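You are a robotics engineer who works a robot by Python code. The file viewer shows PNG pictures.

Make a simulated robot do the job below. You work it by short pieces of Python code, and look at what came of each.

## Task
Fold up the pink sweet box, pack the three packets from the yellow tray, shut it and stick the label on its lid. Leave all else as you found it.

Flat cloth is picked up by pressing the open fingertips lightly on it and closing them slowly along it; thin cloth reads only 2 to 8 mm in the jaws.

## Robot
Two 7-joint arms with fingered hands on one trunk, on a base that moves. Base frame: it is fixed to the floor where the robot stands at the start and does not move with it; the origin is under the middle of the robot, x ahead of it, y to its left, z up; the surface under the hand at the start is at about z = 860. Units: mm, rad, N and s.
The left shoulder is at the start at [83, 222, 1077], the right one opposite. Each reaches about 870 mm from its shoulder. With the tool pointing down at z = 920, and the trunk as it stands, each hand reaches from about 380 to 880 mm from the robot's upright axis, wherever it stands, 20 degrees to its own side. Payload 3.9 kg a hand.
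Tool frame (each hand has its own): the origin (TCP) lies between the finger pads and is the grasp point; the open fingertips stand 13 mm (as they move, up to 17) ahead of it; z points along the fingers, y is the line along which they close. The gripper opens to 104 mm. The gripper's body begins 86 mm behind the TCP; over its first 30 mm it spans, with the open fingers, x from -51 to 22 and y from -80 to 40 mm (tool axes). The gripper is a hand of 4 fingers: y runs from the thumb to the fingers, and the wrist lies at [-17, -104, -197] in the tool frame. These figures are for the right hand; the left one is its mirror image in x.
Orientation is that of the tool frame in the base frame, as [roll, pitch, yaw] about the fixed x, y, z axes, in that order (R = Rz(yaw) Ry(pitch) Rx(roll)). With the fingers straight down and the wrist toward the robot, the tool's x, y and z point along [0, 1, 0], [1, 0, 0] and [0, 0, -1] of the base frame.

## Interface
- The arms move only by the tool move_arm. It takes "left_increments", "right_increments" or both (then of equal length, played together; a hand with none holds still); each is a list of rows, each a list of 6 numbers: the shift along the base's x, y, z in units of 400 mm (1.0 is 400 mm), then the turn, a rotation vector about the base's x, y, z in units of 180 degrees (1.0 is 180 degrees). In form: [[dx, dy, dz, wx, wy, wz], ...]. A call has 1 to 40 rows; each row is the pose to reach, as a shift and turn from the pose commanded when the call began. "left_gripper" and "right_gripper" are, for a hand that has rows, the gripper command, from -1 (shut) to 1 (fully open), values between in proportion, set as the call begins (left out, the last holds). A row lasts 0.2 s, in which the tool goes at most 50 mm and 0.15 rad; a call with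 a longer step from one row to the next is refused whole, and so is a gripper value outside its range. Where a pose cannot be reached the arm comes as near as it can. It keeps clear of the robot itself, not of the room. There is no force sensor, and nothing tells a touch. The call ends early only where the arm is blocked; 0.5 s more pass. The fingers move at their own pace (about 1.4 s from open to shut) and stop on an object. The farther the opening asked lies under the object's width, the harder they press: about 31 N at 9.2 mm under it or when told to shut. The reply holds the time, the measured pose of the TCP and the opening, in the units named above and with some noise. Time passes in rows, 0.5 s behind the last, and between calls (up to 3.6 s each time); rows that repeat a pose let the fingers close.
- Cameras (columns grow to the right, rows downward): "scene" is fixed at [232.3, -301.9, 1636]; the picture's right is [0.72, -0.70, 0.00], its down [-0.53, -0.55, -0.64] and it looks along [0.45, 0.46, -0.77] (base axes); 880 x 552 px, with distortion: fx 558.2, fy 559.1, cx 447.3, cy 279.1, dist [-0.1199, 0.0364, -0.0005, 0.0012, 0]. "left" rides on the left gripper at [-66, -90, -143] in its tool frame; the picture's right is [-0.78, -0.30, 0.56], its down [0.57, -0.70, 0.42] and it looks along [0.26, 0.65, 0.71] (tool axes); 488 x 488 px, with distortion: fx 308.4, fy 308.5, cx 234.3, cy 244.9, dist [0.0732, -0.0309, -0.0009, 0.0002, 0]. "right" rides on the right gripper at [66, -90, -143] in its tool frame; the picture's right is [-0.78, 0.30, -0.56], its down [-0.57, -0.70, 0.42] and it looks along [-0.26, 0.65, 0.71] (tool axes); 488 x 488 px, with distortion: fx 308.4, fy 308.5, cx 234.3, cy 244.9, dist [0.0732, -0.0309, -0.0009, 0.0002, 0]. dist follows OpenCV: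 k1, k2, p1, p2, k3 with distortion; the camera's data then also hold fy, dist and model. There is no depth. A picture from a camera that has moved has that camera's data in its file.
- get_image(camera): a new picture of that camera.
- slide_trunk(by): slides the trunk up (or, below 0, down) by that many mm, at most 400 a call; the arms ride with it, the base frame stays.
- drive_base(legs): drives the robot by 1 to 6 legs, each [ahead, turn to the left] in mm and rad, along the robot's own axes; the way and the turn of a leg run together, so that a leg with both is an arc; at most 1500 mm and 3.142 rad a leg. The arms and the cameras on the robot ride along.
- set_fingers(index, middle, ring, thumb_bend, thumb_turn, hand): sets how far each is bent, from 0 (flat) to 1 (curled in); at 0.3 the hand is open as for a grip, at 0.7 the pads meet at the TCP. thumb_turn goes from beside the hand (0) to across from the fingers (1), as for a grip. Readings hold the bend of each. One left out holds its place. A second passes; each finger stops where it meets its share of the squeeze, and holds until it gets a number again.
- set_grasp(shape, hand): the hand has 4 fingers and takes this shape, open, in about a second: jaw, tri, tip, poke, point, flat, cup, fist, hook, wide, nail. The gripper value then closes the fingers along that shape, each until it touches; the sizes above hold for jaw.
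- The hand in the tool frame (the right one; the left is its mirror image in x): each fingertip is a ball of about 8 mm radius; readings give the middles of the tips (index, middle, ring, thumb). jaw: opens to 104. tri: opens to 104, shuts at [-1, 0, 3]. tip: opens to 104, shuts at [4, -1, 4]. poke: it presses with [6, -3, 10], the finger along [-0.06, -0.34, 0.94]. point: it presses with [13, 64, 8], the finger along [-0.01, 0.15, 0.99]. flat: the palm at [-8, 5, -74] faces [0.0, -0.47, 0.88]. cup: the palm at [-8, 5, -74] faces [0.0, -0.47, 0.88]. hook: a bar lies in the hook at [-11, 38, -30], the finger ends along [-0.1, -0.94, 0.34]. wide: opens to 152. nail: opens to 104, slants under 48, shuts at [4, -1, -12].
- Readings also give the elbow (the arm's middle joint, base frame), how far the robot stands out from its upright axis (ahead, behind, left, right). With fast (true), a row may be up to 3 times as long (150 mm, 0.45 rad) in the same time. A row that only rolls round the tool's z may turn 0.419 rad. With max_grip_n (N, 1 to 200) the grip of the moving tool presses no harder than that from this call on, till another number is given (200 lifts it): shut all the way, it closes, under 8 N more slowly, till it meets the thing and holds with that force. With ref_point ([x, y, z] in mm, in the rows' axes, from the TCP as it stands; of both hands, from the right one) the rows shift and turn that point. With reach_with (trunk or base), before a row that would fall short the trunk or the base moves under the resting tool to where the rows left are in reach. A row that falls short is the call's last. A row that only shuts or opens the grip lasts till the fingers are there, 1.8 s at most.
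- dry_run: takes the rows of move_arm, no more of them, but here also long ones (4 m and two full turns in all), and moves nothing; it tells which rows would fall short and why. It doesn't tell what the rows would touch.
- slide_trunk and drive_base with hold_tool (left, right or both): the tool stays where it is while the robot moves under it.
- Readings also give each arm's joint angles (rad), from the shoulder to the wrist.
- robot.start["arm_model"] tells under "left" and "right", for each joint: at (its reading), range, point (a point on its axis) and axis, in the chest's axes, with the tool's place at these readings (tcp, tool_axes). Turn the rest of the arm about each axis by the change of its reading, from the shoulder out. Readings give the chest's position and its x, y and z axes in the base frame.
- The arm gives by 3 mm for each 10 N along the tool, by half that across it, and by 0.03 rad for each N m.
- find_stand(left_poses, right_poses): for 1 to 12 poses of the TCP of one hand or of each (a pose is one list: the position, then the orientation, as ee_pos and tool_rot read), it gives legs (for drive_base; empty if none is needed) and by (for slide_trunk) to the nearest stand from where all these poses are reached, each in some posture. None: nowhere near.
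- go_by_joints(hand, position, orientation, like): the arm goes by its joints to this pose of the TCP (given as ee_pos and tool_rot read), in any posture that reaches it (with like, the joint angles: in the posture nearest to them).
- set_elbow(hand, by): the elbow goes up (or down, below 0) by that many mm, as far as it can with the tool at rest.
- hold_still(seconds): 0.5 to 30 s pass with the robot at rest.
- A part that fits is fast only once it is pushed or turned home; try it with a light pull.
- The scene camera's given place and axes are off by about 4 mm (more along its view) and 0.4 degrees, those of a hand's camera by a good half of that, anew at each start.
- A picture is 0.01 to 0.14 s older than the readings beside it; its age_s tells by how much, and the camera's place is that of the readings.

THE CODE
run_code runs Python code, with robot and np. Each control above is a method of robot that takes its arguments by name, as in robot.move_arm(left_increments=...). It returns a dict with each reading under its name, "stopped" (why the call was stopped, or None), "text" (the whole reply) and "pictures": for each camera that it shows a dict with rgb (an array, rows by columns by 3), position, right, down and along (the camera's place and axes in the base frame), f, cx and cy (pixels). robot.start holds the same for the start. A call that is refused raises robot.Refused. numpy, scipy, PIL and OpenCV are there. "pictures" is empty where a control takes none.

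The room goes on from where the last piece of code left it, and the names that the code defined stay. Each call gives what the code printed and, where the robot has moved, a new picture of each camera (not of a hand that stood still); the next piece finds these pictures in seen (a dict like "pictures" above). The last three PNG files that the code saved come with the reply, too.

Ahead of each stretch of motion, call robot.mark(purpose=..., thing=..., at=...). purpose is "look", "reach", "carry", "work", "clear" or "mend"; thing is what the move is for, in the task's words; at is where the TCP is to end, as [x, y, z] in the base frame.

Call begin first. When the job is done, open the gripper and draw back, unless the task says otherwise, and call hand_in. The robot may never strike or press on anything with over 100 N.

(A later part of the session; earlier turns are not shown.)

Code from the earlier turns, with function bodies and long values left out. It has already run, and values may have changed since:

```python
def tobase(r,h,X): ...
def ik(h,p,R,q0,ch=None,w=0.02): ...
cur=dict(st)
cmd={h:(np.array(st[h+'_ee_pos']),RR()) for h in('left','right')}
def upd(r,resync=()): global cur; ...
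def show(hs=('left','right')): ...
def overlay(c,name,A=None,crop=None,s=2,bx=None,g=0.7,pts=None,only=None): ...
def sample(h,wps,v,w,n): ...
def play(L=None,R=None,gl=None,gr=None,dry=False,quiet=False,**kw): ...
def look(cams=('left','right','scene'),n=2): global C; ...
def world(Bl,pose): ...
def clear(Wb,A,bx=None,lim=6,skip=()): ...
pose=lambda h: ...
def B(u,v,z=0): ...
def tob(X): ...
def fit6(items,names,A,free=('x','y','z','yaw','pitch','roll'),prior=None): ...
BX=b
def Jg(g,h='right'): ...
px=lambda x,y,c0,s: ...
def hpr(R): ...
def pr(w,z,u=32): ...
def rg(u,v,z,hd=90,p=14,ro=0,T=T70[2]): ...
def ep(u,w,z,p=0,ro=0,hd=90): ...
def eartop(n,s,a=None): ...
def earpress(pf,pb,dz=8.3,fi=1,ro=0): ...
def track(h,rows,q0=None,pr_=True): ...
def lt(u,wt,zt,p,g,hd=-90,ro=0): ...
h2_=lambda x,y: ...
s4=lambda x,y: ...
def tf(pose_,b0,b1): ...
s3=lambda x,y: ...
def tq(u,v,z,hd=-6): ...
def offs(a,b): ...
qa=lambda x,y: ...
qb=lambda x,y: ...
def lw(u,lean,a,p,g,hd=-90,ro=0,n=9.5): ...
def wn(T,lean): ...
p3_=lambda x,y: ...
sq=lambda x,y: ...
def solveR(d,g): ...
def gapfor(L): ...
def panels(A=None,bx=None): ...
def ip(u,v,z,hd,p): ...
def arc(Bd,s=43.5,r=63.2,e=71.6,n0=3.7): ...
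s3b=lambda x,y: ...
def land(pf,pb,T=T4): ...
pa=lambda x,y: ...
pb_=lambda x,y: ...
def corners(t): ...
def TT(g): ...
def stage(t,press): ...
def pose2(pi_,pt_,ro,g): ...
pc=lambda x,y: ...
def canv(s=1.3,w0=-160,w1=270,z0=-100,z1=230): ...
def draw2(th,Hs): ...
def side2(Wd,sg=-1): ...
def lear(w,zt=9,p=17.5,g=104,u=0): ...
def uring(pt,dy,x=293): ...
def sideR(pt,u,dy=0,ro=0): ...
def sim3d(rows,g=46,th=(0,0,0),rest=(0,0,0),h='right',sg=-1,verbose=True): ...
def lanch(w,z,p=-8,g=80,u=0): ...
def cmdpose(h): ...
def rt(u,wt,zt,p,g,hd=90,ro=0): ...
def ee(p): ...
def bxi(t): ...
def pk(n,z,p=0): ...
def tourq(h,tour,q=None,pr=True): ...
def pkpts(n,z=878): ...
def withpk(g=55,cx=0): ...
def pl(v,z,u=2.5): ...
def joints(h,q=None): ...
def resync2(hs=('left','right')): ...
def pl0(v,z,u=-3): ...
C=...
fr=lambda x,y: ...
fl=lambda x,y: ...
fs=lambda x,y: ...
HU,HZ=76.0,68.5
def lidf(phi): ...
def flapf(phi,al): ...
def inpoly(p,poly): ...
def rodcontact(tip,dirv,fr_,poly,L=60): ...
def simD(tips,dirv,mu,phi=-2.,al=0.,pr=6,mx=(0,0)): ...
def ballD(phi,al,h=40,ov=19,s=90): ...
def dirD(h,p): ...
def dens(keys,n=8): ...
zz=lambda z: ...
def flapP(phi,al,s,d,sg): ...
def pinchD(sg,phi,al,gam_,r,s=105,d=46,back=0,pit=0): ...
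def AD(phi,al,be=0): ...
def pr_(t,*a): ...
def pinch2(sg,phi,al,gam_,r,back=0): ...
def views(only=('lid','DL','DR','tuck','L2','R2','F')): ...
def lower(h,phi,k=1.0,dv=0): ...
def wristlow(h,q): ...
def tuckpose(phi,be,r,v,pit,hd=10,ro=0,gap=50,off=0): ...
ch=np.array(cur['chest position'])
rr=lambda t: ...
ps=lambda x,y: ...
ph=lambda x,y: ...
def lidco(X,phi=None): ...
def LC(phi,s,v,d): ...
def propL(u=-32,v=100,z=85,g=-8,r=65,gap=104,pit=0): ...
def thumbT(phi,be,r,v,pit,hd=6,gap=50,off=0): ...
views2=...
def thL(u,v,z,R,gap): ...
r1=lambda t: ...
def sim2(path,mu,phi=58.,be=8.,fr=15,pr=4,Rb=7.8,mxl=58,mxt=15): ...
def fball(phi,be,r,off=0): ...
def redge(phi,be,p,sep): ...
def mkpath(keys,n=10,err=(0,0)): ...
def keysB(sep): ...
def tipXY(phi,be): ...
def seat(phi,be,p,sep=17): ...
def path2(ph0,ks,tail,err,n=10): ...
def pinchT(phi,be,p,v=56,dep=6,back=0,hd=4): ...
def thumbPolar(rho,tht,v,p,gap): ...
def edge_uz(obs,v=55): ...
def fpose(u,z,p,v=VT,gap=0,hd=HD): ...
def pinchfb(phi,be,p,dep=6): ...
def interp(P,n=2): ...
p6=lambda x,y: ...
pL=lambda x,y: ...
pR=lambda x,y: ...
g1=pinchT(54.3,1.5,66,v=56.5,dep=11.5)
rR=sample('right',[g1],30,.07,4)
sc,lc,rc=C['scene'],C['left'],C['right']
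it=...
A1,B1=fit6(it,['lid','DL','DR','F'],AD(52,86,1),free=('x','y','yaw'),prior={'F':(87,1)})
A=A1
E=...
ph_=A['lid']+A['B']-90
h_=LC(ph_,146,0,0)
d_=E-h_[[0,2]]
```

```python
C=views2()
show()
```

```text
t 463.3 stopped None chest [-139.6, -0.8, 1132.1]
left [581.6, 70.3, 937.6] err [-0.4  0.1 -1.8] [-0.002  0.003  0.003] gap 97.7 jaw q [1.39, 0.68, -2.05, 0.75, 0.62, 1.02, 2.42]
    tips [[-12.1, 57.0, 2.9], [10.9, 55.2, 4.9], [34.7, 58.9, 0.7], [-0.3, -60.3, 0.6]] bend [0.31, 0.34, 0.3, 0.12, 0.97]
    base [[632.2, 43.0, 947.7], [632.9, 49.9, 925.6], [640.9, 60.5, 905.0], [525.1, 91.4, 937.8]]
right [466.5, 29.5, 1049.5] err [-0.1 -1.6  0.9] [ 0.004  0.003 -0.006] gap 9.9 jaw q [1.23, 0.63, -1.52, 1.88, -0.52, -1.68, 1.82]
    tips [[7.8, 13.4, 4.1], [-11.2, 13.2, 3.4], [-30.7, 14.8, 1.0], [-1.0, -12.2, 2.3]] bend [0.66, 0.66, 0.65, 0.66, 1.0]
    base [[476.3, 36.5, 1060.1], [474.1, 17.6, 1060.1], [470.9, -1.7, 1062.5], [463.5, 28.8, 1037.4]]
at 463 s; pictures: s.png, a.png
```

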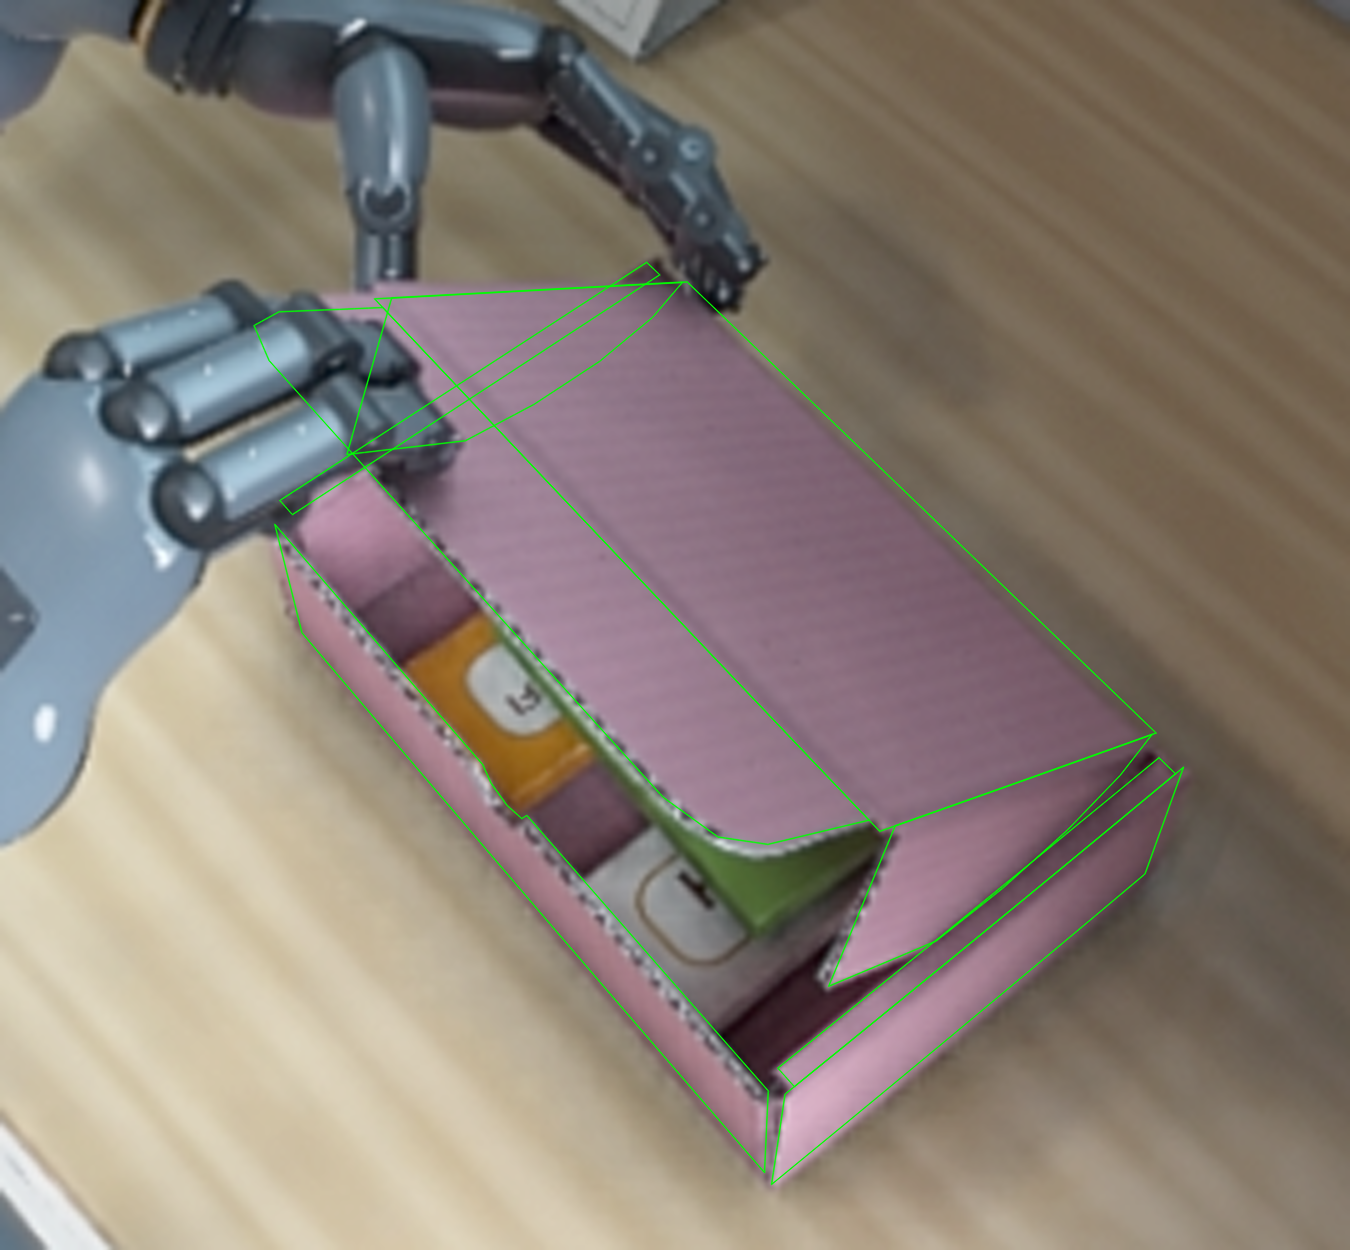

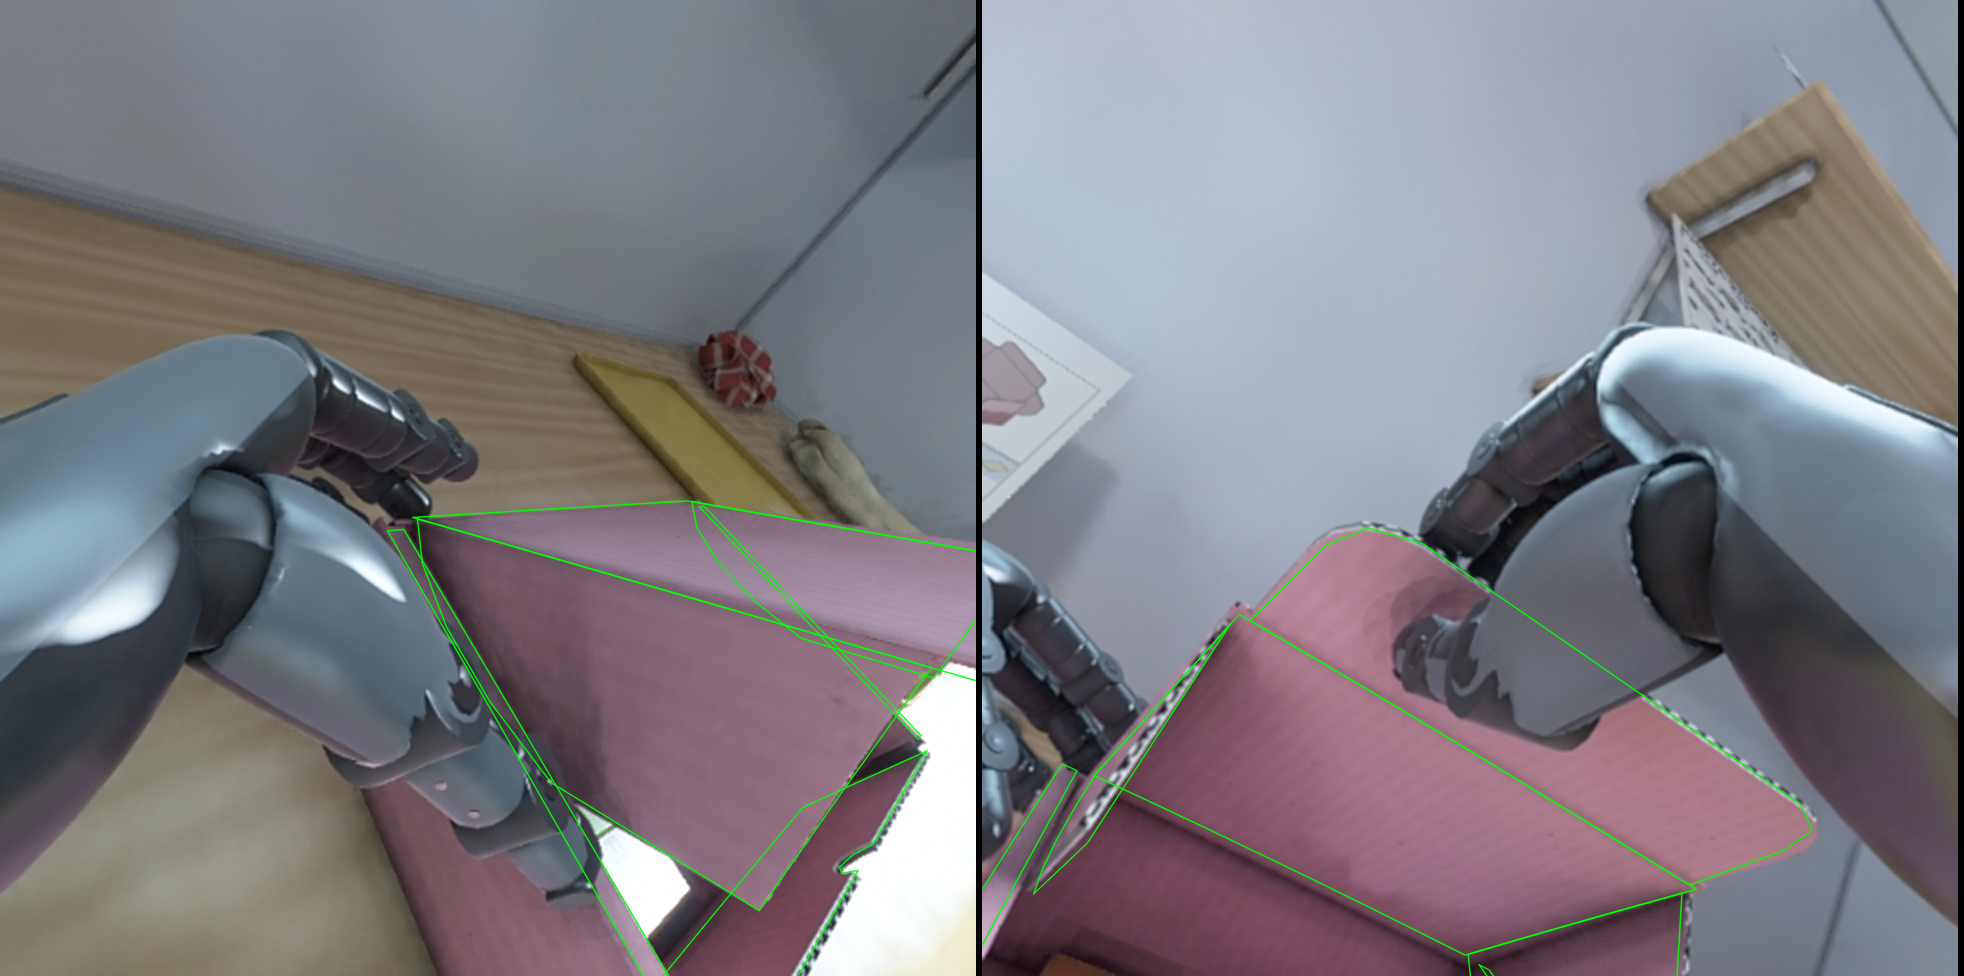

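```python
print(lidco(tobase(cur,'right',cur['right_fingertips'])))
print(hpr(pose('right')[1]), hpr(cmd['right'][1]))
```

```text
[[193.8  68.2 -14.2]
 [194.2  49.2 -13.9]
 [196.7  29.6 -15. ]
 [189.6  59.3  11.1]]
(np.float64(0.6542867865869971), np.float64(65.80951143042695), np.float64(0.2291831180523422)) (np.float64(0.9981668711205202), np.float64(65.99999999999999), np.float64(-1.2722218725854067e-14))
at 463 s; pictures: none, as the robot has not moved
```

```python
P0=cmd['right'];Xp=P0[0]+P0[1]@np.array([0,-1,3.5]);print(lidco(Xp),lidco(tobase(cur,'right',[[0,-1,3.5]])))
DEP=17;VV=60
way=[(52.5,-1,66),(52,3,69),(47,6,76),(42,12,85),(39.5,20,90),(38,32,90),(37.5,45,87),(37.5,60,83),(37.5,75,80)]
P=[pinchT(a,b,c,VV,DEP,0,1) for a,b,c in way]
q=np.array(cur['right_joint angles'])
for w_,p in zip(way,P):
    q,e1,e2=ik('right',*p,q,ch);X=tob(p[0]+p[1]@np.array([0,-1,3.5]))[0]
    print(w_,p[0].round(1),X,'rho %.1f th %.1f'%(np.hypot(X[0]-HU,X[2]-HZ),np.degrees(np.arctan2(HU-X[0],X[2]-HZ))),q.round(2),round(e1,1),wristlow('right',q)[0],clear(world(Jg(2),p),AD(w_[0],88,w_[1]),skip=('tuck',)))
print(P0[0])
play(R=interp([P0]+P[1:],2),dry=True)
```

```text
[[190.5  62.    0.6]] [[ 1.911e+02  6.030e+01 -1.000e-01]]
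(52.5, -1, 66) [ 467.1   29.1 1051.9] [-74.9  60.  187.2] rho 192.0 th 51.8 [ 1.23  0.64 -1.53  1.89 -0.53 -1.67  1.82] 0.0 74.6 {}
(52, 3, 69) [ 466.    29.2 1050.6] [-75.9  60.  186. ] rho 192.0 th 52.3 [ 1.23  0.63 -1.55  1.86 -0.58 -1.68  1.85] 0.0 62.0 {}
(47, 6, 76) [ 475.    28.3 1061.2] [-66.6  60.  197. ] rho 192.0 th 48.0 [ 1.25  0.62 -1.59  1.79 -0.68 -1.68  1.9 ] 0.0 47.7 {}
(42, 12, 85) [ 483.3   27.6 1069. ] [-58.   60.  205.3] rho 191.5 th 44.4 [ 1.27  0.59 -1.64  1.67 -0.81 -1.71  1.98] 0.0 27.1 {}
(39.5, 20, 90) [ 485.5   27.3 1069.2] [-55.7  60.  205.8] rho 190.3 th 43.8 [ 1.27  0.57 -1.67  1.6  -0.88 -1.73  2.03] 0.0 13.4 {}
(38, 32, 90) [ 484.6   27.4 1064.1] [-56.6  60.  200.7] rho 187.2 th 45.1 [ 1.26  0.57 -1.68  1.59 -0.88 -1.74  2.03] 0.0 8.5 {}
(37.5, 45, 87) [ 483.    27.6 1055.4] [-58.3  60.  191.8] rho 182.3 th 47.4 [ 1.25  0.57 -1.67  1.62 -0.85 -1.73  2.02] 0.0 8.2 {}
(37.5, 60, 83) [ 482.7   27.6 1043.6] [-58.7  60.  179.8] rho 174.7 th 50.4 [ 1.23  0.58 -1.66  1.65 -0.8  -1.71  2.  ] 0.0 8.4 {}
(37.5, 75, 80) [ 485.5   27.3 1032.1] [-56.   60.  168.1] rho 165.4 th 53.0 [ 1.22  0.58 -1.65  1.66 -0.77 -1.69  2.  ] 0.0 6.5 {}
[ 466.56003499   31.12508014 1048.62205539]
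every row is in reach
at 463 s; pictures: scene
```

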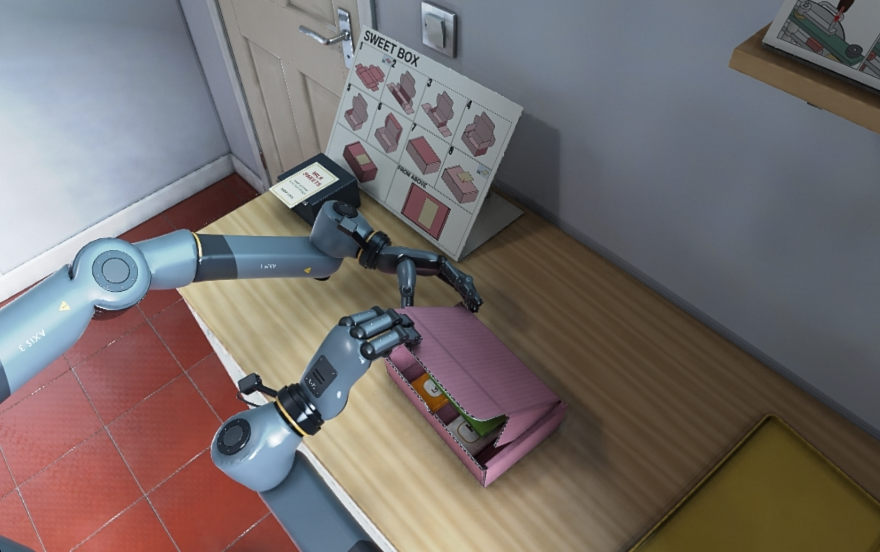

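```python
DEP=18.5;VV=61.5
way=[(52.5,-1,66),(52,3,70),(47,6,77),(42,12,85),(39.5,20,90),(38,32,90)]
P=[pinchT(a,b,c,VV,DEP,0,1) for a,b,c in way]
robot.mark(purpose='work',thing='tuck flap of the pink sweet box',at=[float(x) for x in P[-1][0]])
play(R=[P0]*3,gr=0,max_grip_n=30)
play(R=interp([P0]+P[1:],3))
look();views2()
print(lidco(tobase(cur,'right',cur['right_fingertips'])))
```

```text
t 464.6 stopped None chest [-139.5, -0.7, 1132.1]
right [466.5, 29.8, 1049.1] err [-0.1 -1.3  0.5] [ 0.004  0.003 -0.004] gap 0.0 jaw q [1.23, 0.63, -1.53, 1.88, -0.53, -1.68, 1.83]
    tips [[7.6, 7.2, 4.3], [-10.8, 8.0, 4.6], [-30.0, 10.3, -0.1], [-1.5, -5.0, 2.7]] bend [0.7, 0.7, 0.69, 0.72, 1.0]
    base [[474.0, 36.8, 1053.9], [473.1, 18.4, 1054.5], [468.2, -0.5, 1058.4], [466.8, 28.3, 1043.4]]
t 467.9 stopped None chest [-139.3, -0.8, 1131.8]
right [486.3, 29.1, 1064.0] err [0.1 0.3 0.4] [ 0.006  0.006 -0.007] gap 0.0 jaw q [1.26, 0.56, -1.66, 1.58, -0.88, -1.73, 2.03]
    tips [[7.6, 7.2, 4.3], [-10.6, 9.5, 4.6], [-29.8, 11.1, -0.1], [-0.4, -4.9, 1.9]] bend [0.69, 0.69, 0.68, 0.72, 1.0]
    base [[491.3, 36.3, 1071.2], [490.1, 18.1, 1073.4], [483.8, -0.7, 1074.9], [488.1, 28.6, 1059.1]]
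[[188.8  69.4 -32.1]
 [189.7  51.2 -34.1]
 [194.2  31.9 -32.6]
 [183.3  61.4 -21. ]]
at 468 s; pictures: scene, right, s.png, a.png
```

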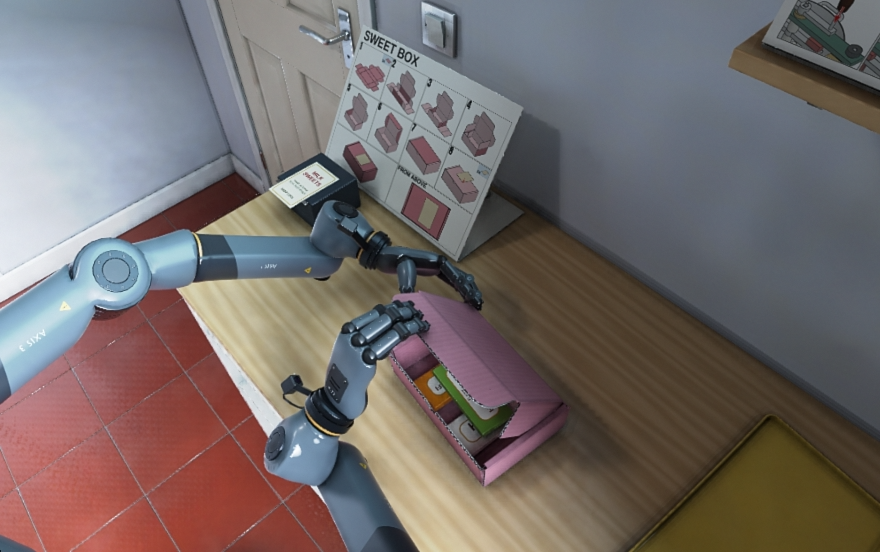

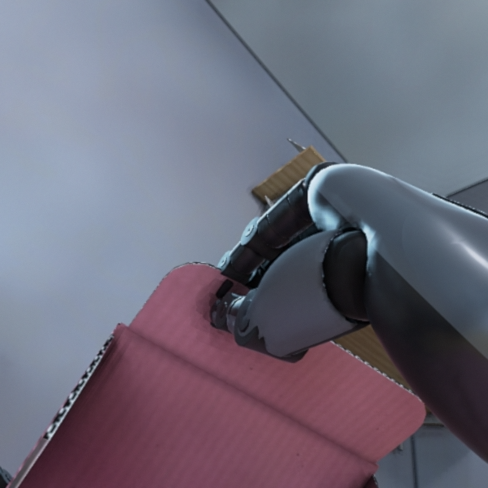

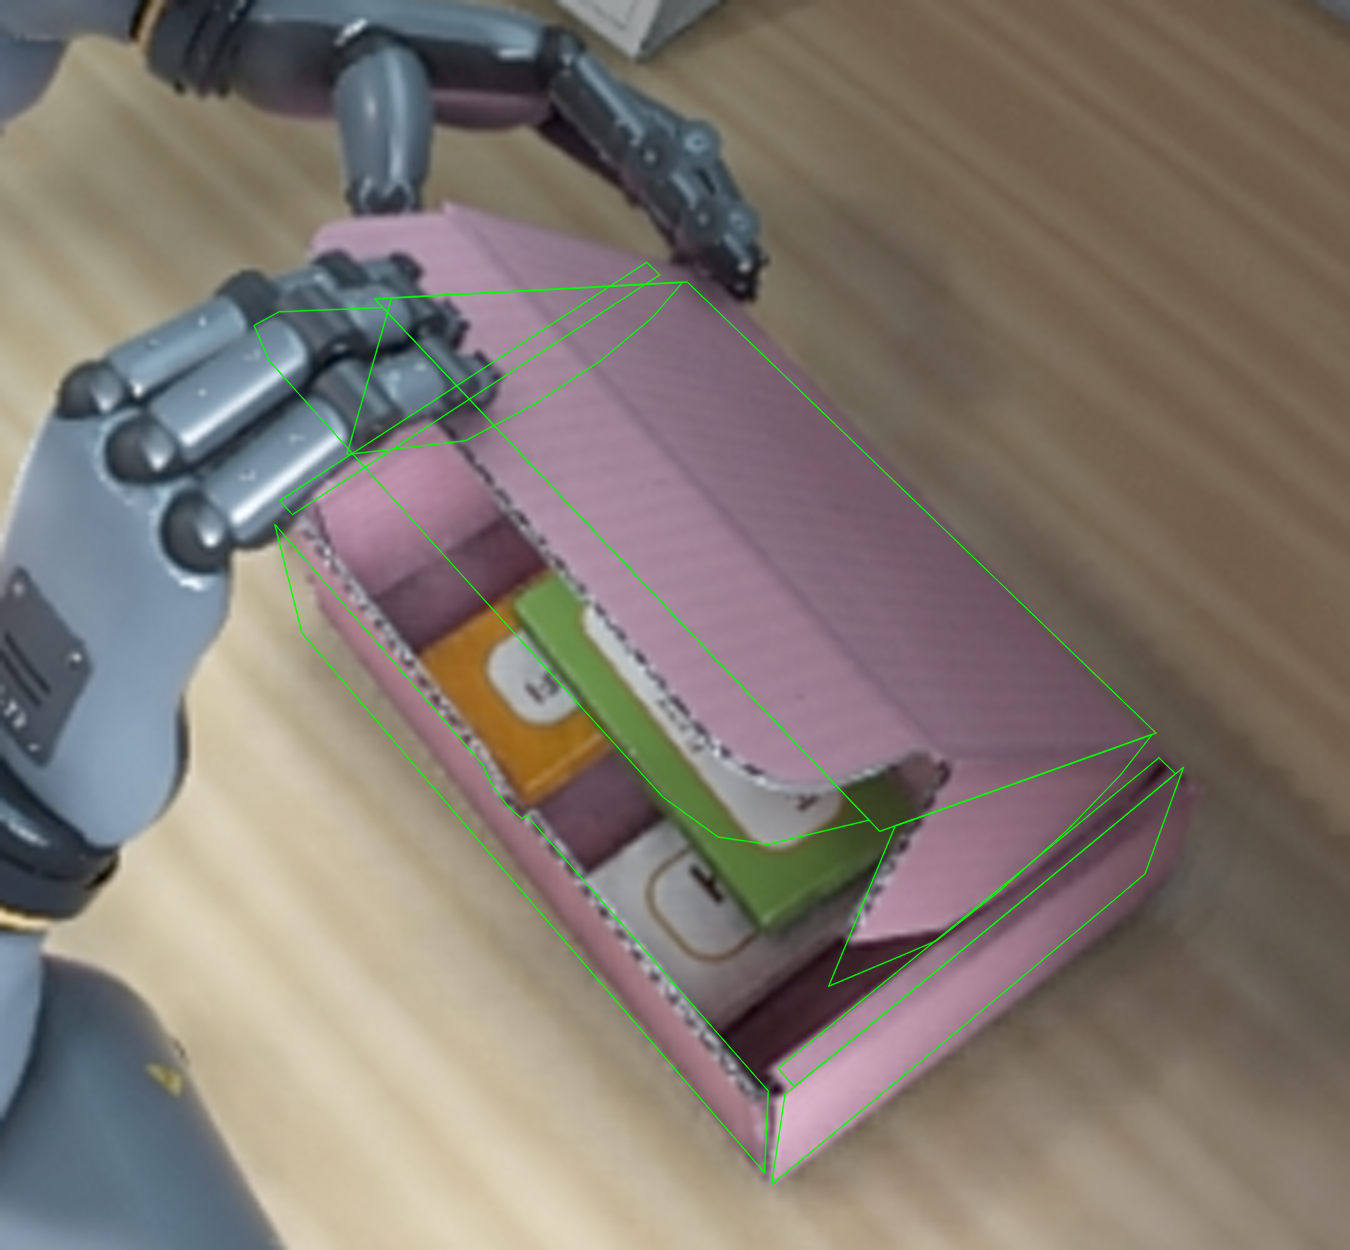

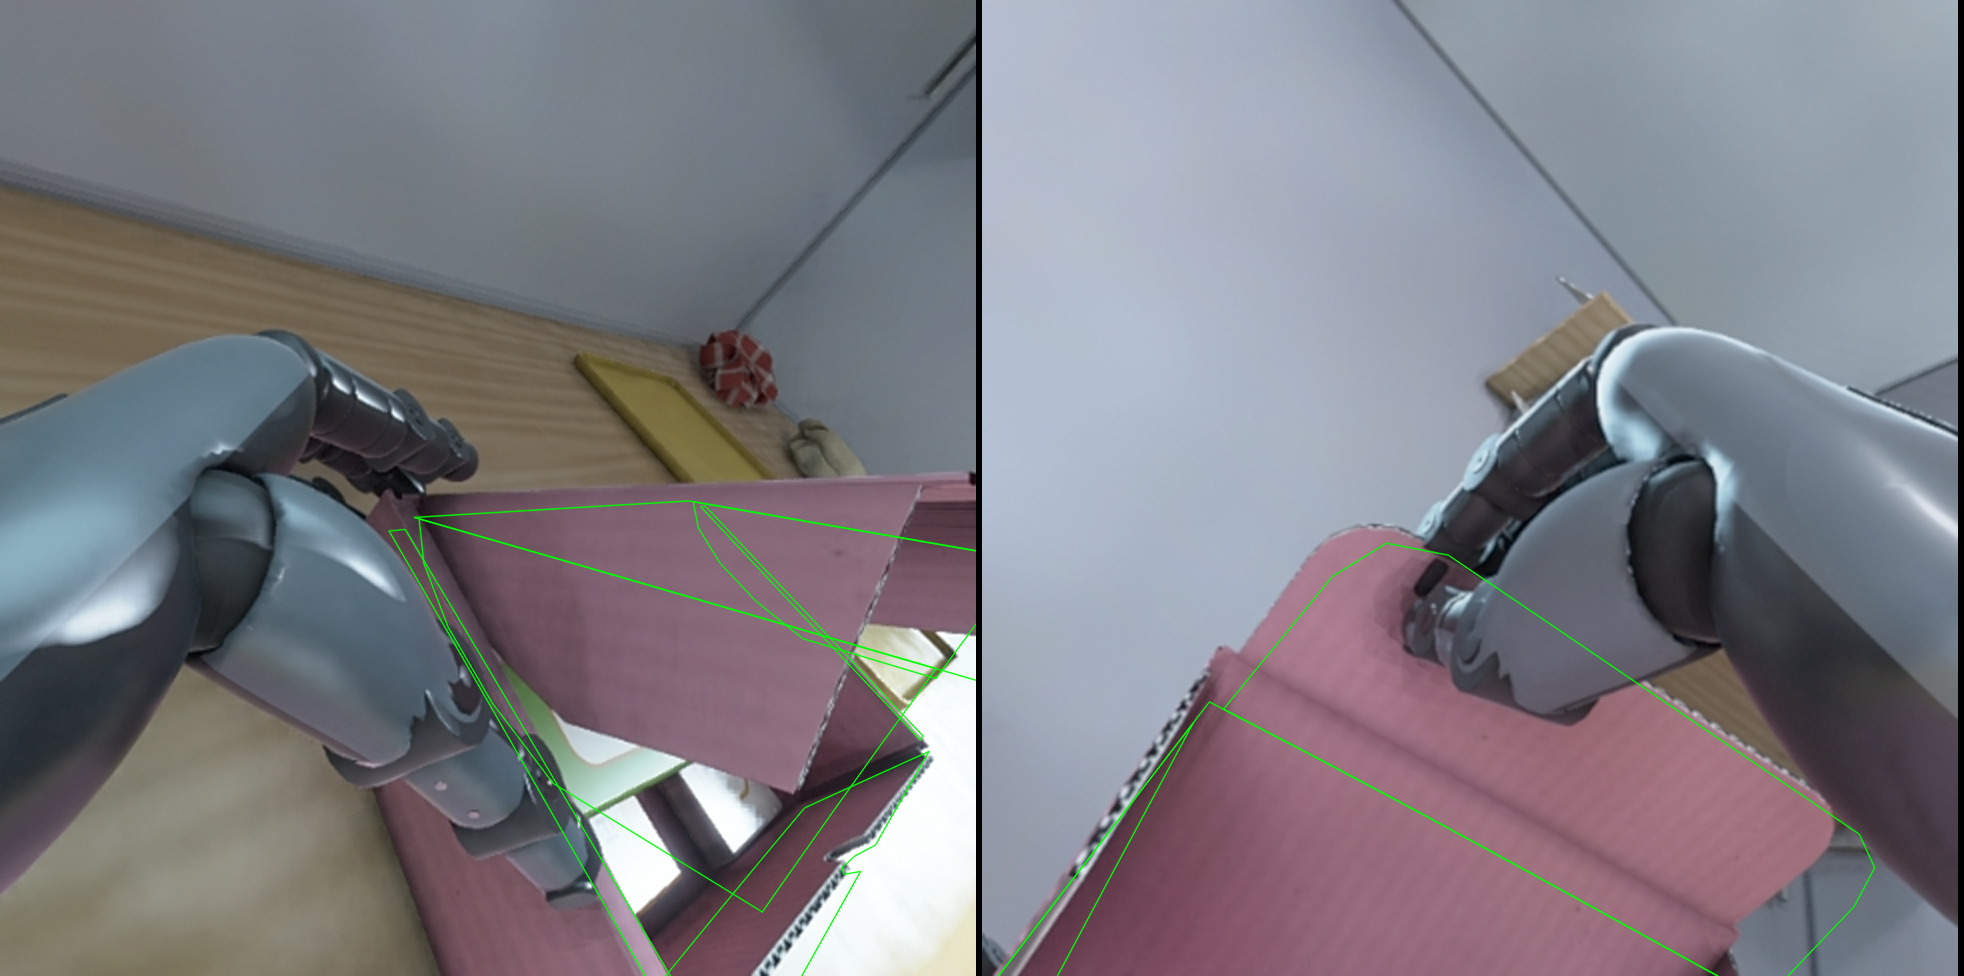

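```python
for k,v in panels(A).items():
    if k in('lid','DL','DR','tuck','L2','R2','F','R1','L1','B','base'): print(k,tob(v).round(0).tolist())
overlay(C['scene'],'s.png',None,crop=(330,250,600,500),s=5)
show()
```

```text
base [[-74.0, -115.0, 0.0], [-74.0, 115.0, 0.0], [74.0, 115.0, 0.0], [74.0, -115.0, 0.0]]
F [[-74.0, -112.0, 0.0], [-74.0, 112.0, 0.0], [-77.0, 112.0, 67.0], [-77.0, 10.0, 67.0], [-76.0, 7.0, 60.0], [-76.0, -0.0, 57.0], [-76.0, -7.0, 60.0], [-77.0, -10.0, 67.0], [-77.0, -112.0, 67.0]]
B [[74.0, -112.0, 0.0], [74.0, 112.0, 0.0], [76.0, 112.0, 68.0], [76.0, -112.0, 68.0]]
lid [[76.0, -103.0, 68.0], [76.0, 103.0, 68.0], [-39.0, 103.0, 157.0], [-39.0, -103.0, 157.0]]
tuck [[-39.0, -99.0, 157.0], [-39.0, 99.0, 157.0], [-72.0, 98.0, 185.0], [-83.0, 92.0, 194.0], [-88.0, 78.0, 198.0], [-88.0, -78.0, 198.0], [-83.0, -92.0, 194.0], [-72.0, -98.0, 185.0]]
L1 [[-74.0, 115.0, 0.0], [-74.0, 117.0, 69.0], [74.0, 117.0, 69.0], [74.0, 115.0, 0.0]]
L2 [[-71.0, 117.0, 69.0], [-71.0, 110.0, 69.0], [71.0, 110.0, 69.0], [71.0, 117.0, 69.0]]
DL [[74.0, 103.0, 70.0], [62.0, 103.0, 62.0], [41.0, 103.0, 57.0], [15.0, 103.0, 57.0], [-12.0, 103.0, 61.0], [-54.0, 103.0, 94.0], [-34.0, 103.0, 153.0]]
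R1 [[-74.0, -115.0, 0.0], [-74.0, -115.0, 69.0], [74.0, -115.0, 69.0], [74.0, -115.0, 0.0]]
R2 [[-71.0, -115.0, 69.0], [-71.0, -109.0, 69.0], [71.0, -109.0, 69.0], [71.0, -115.0, 69.0]]
DR [[74.0, -103.0, 70.0], [62.0, -104.0, 62.0], [41.0, -105.0, 57.0], [15.0, -106.0, 57.0], [-12.0, -107.0, 62.0], [-54.0, -107.0, 94.0], [-34.0, -103.0, 153.0]]
t 467.9 stopped None chest [-139.3, -0.8, 1131.8]
left [582.0, 70.3, 937.1] err [-0.   0.1 -2.3] [-0.002  0.003  0.003] gap 98.9 jaw q [1.39, 0.68, -2.05, 0.75, 0.62, 1.01, 2.42]
    tips [[-12.1, 57.0, 2.9], [11.2, 59.9, 4.1], [35.6, 59.9, 0.0], [-0.3, -60.3, 0.6]] bend [0.31, 0.3, 0.3, 0.11, 0.97]
    base [[632.6, 43.0, 947.2], [638.0, 49.0, 925.1], [642.6, 61.1, 903.9], [525.5, 91.4, 937.3]]
right [486.3, 29.1, 1064.0] err [0.1 0.3 0.4] [ 0.006  0.006 -0.007] gap 0.0 jaw q [1.26, 0.56, -1.66, 1.58, -0.88, -1.73, 2.03]
    tips [[7.6, 7.2, 4.3], [-10.6, 9.5, 4.6], [-29.8, 11.1, -0.1], [-0.4, -4.9, 1.9]] bend [0.69, 0.69, 0.68, 0.72, 1.0]
    base [[491.3, 36.3, 1071.2], [490.1, 18.1, 1073.4], [483.8, -0.7, 1074.9], [488.1, 28.6, 1059.1]]
at 468 s; pictures: s.png
```

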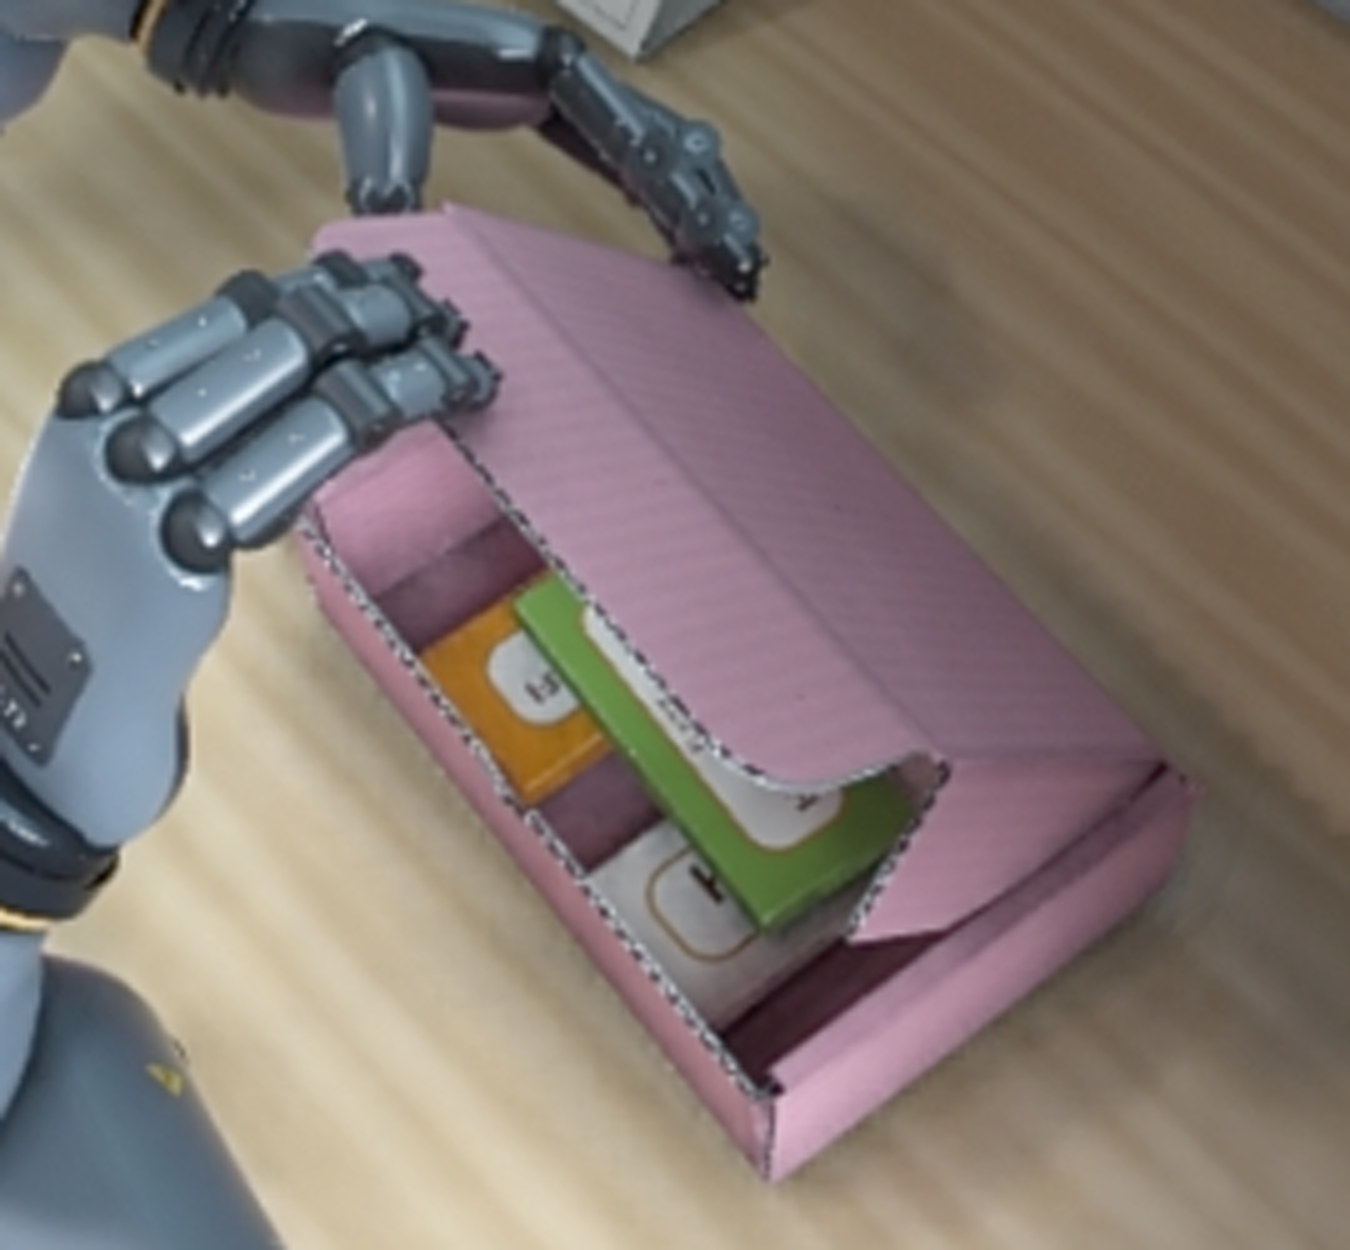

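```python
cs,cl,cr=C['scene'],C['left'],C['right']
it=[(cs,'F',8,ps(766,1095)),(cs,'R1',0,ps(773,1178)),(cs,'R1',2,ps(1188,785)),(cs,'F',1,ps(321,603)),(cs,'lid',2,ps(447,212)),(cs,'lid',3,ps(943,772)),(cs,'DR',5,ps(851,942)),(cs,'tuck',5,ps(755,780)),
(cr,'lid',2,ph(1220-982,654)),(cr,'tuck',1,ph(1241-982,651)),(cr,'tuck',0,ph(1729-982,922)),(cr,'tuck',4,ph(1386-982,528)),(cl,'DL',5,ph(797,794)),(cl,'F',5,ph(826,858))]
A2,BX2=fit6(it,['lid','tuck','DL','DR'],A,free=('x','y','yaw'))
A=A2;BX=BX2;views2()
print(lidco(tobase(cur,'right',cur['right_fingertips'])))
```

```text
{'lid': 44.3, 'tuck': 7.3, 'DL': 89.5, 'DR': 84.3} {'x': 541.8, 'y': -40.0, 'z': 862.4, 'yaw': -7.8, 'pitch': 0.0, 'roll': 0.0} res [ 1.8  2.3  0.7  2.6  0.4  3.5  0.9 16.4  2.7  5.7  5.  16.1  0.6  3.3]
[[195.5  68.6   7.6]
 [196.4  50.5   5.2]
 [199.9  31.    6.9]
 [187.9  60.6  17.2]]
at 468 s; pictures: s.png, a.png
```

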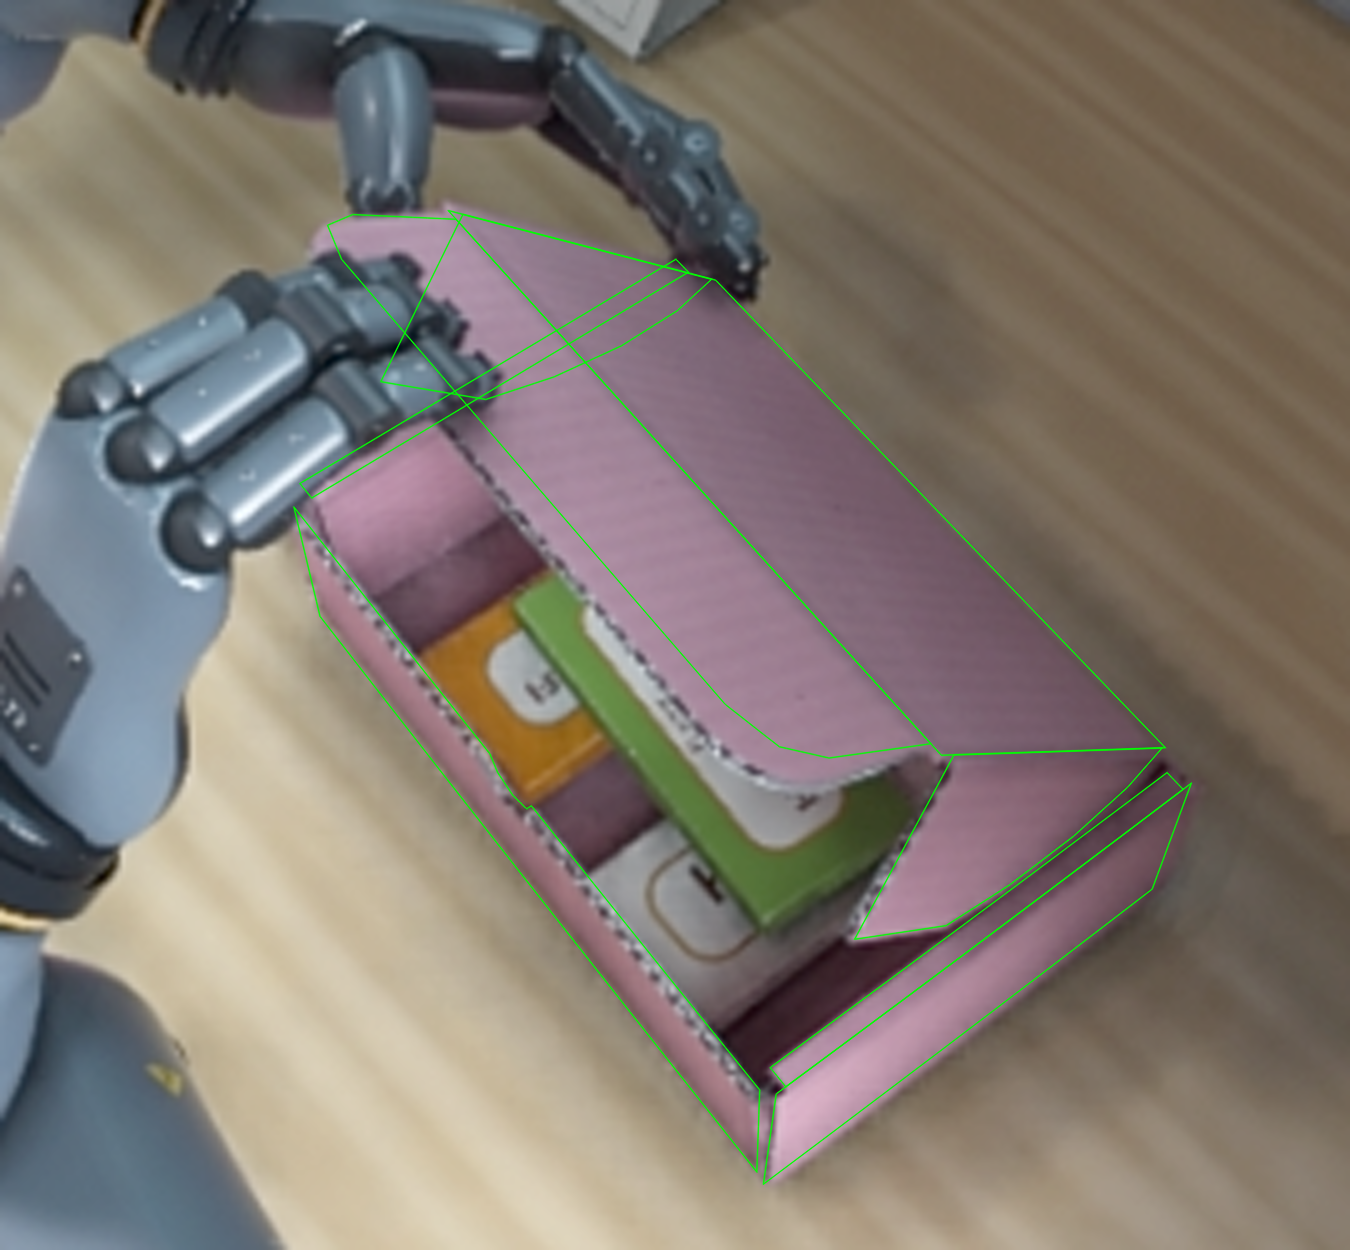

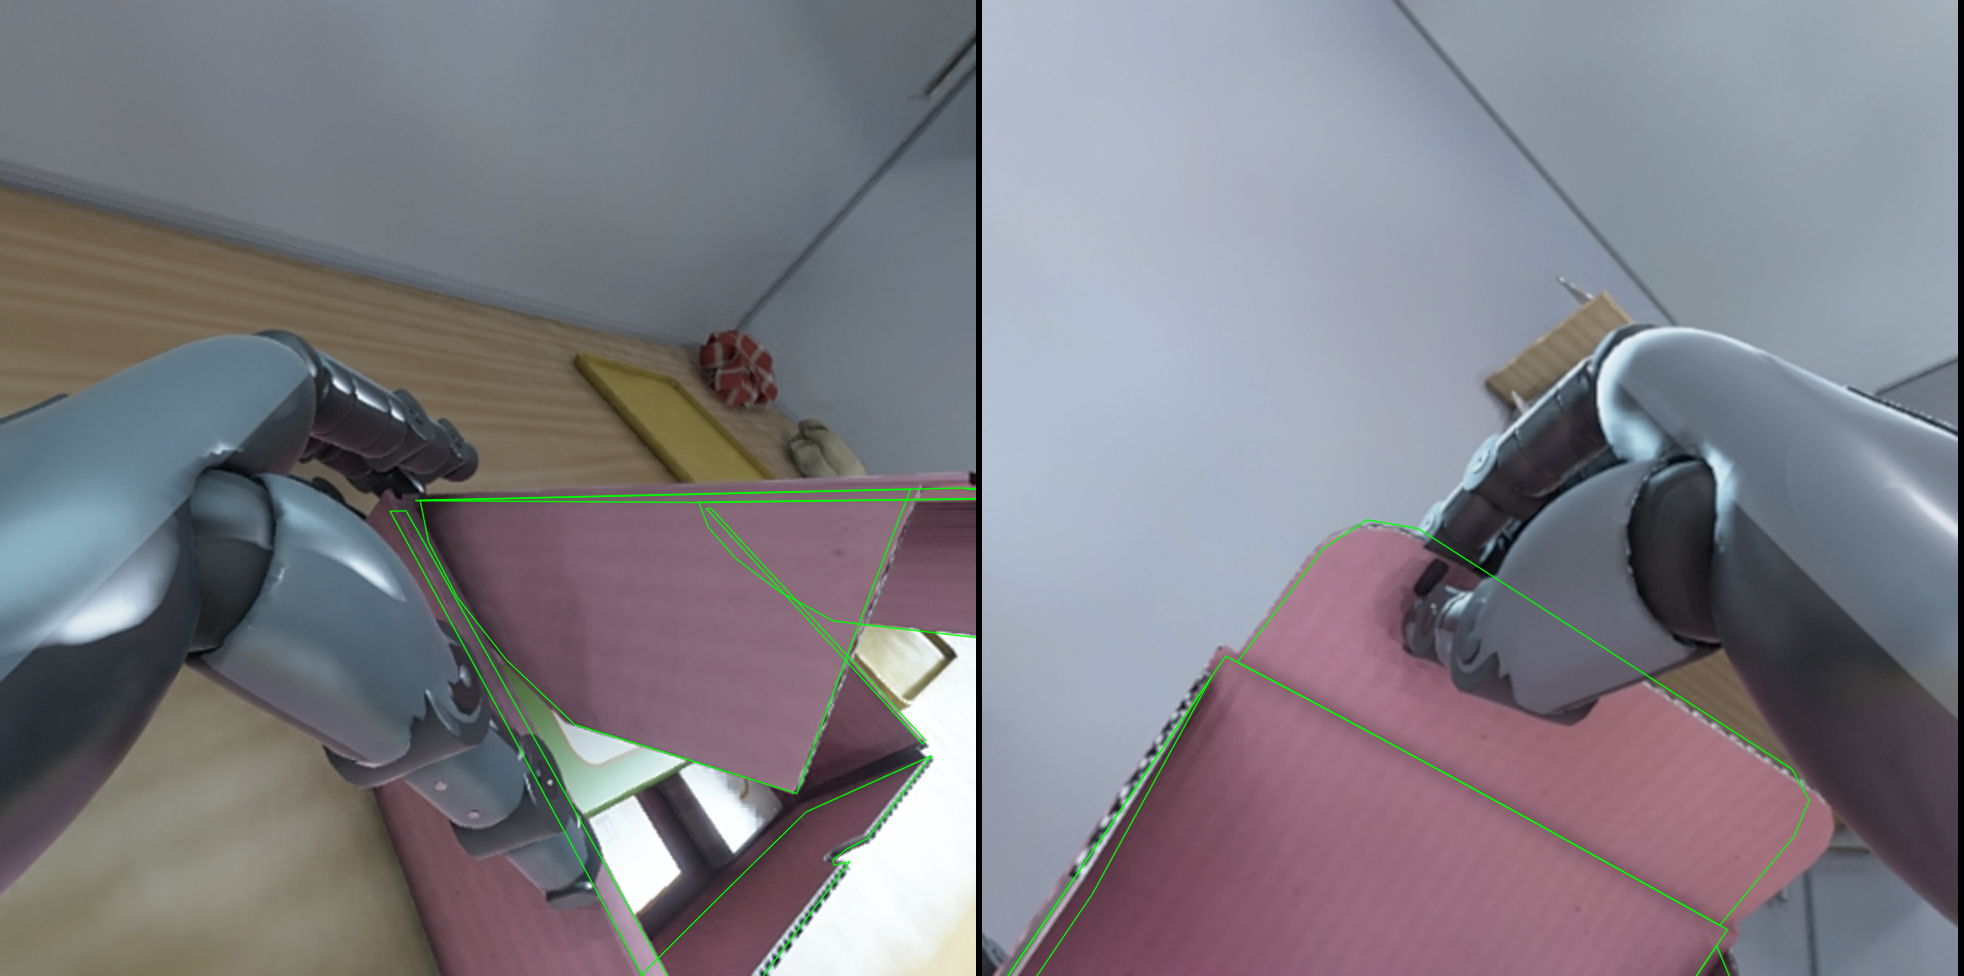

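```python
it2=[i for i in it if not(i[1]=='tuck' and i[2]==4)]+[(cs,'tuck',6,ps(808,792)),(cs,'tuck',2,ps(347,222))]
A2,BX2=fit6(it2,['lid','tuck','DL','DR'],A,free=('x','y','yaw'))
A=A2;BX=BX2
def pol(X):
    X=tob(X)[0];return X,round(np.hypot(X[0]-HU,X[2]-HZ),1),round(np.degrees(np.arctan2(HU-X[0],X[2]-HZ)),1)
print(pol(tobase(cur,'right',[[0,1.5,3.3]])),lidco(tobase(cur,'right',[[0,1.5,3.3]])),hpr(cmd['right'][1]))
print(pol(cmd['right'][0]+cmd['right'][1]@np.array([0,-1,3.5])))
for w_ in [(42,18,90),(39,32,90),(38,45,87),(37.5,60,83)]:
    p=pinchT(*w_,61,17,0,3);print(w_,p[0].round(1),pol(p[0]+p[1]@np.array([0,-1,3.5])))
print(tob(tobase(cur,'left',cur['left_fingertips'])))
views2()
```

```text
{'lid': 44.2, 'tuck': 14.3, 'DL': 87.9, 'DR': 85.2} {'x': 541.6, 'y': -40.8, 'z': 862.4, 'yaw': -7.7, 'pitch': 0.0, 'roll': 0.0} res [ 1.   2.2  1.   3.1  0.6  3.2  1.1 13.3  4.4  5.7  4.6  0.1  3.7  9.3
  1.8]
(array([-60.9,  62. , 203.1]), np.float64(192.0), np.float64(45.5)) [[191.6  62.   12.3]] (np.float64(3.3417693914248083), np.float64(89.99999999999997), np.float64(0.0))
(array([-60.8,  61.7, 200.2]), np.float64(189.9), np.float64(46.1))
(42, 18, 90) [ 486.1   28.1 1064.7] (array([-60.8,  61. , 201.3]), np.float64(190.7), np.float64(45.9))
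(39, 32, 90) [ 488.    27.8 1061.8] (array([-58.9,  61. , 198.4]), np.float64(187.3), np.float64(46.1))
(38, 45, 87) [ 487.5   27.9 1054.2] (array([-59.4,  61. , 190.6]), np.float64(182.3), np.float64(48.0))
(37.5, 60, 83) [ 488.3   27.8 1043.6] (array([-58.7,  61. , 179.8]), np.float64(174.7), np.float64(50.4))
[[ 78.9  95.4  84.8]
 [ 83.4 102.   62.7]
 [ 86.4 114.6  41.5]
 [-33.7 128.9  74.9]]
at 468 s; pictures: s.png, a.png
```

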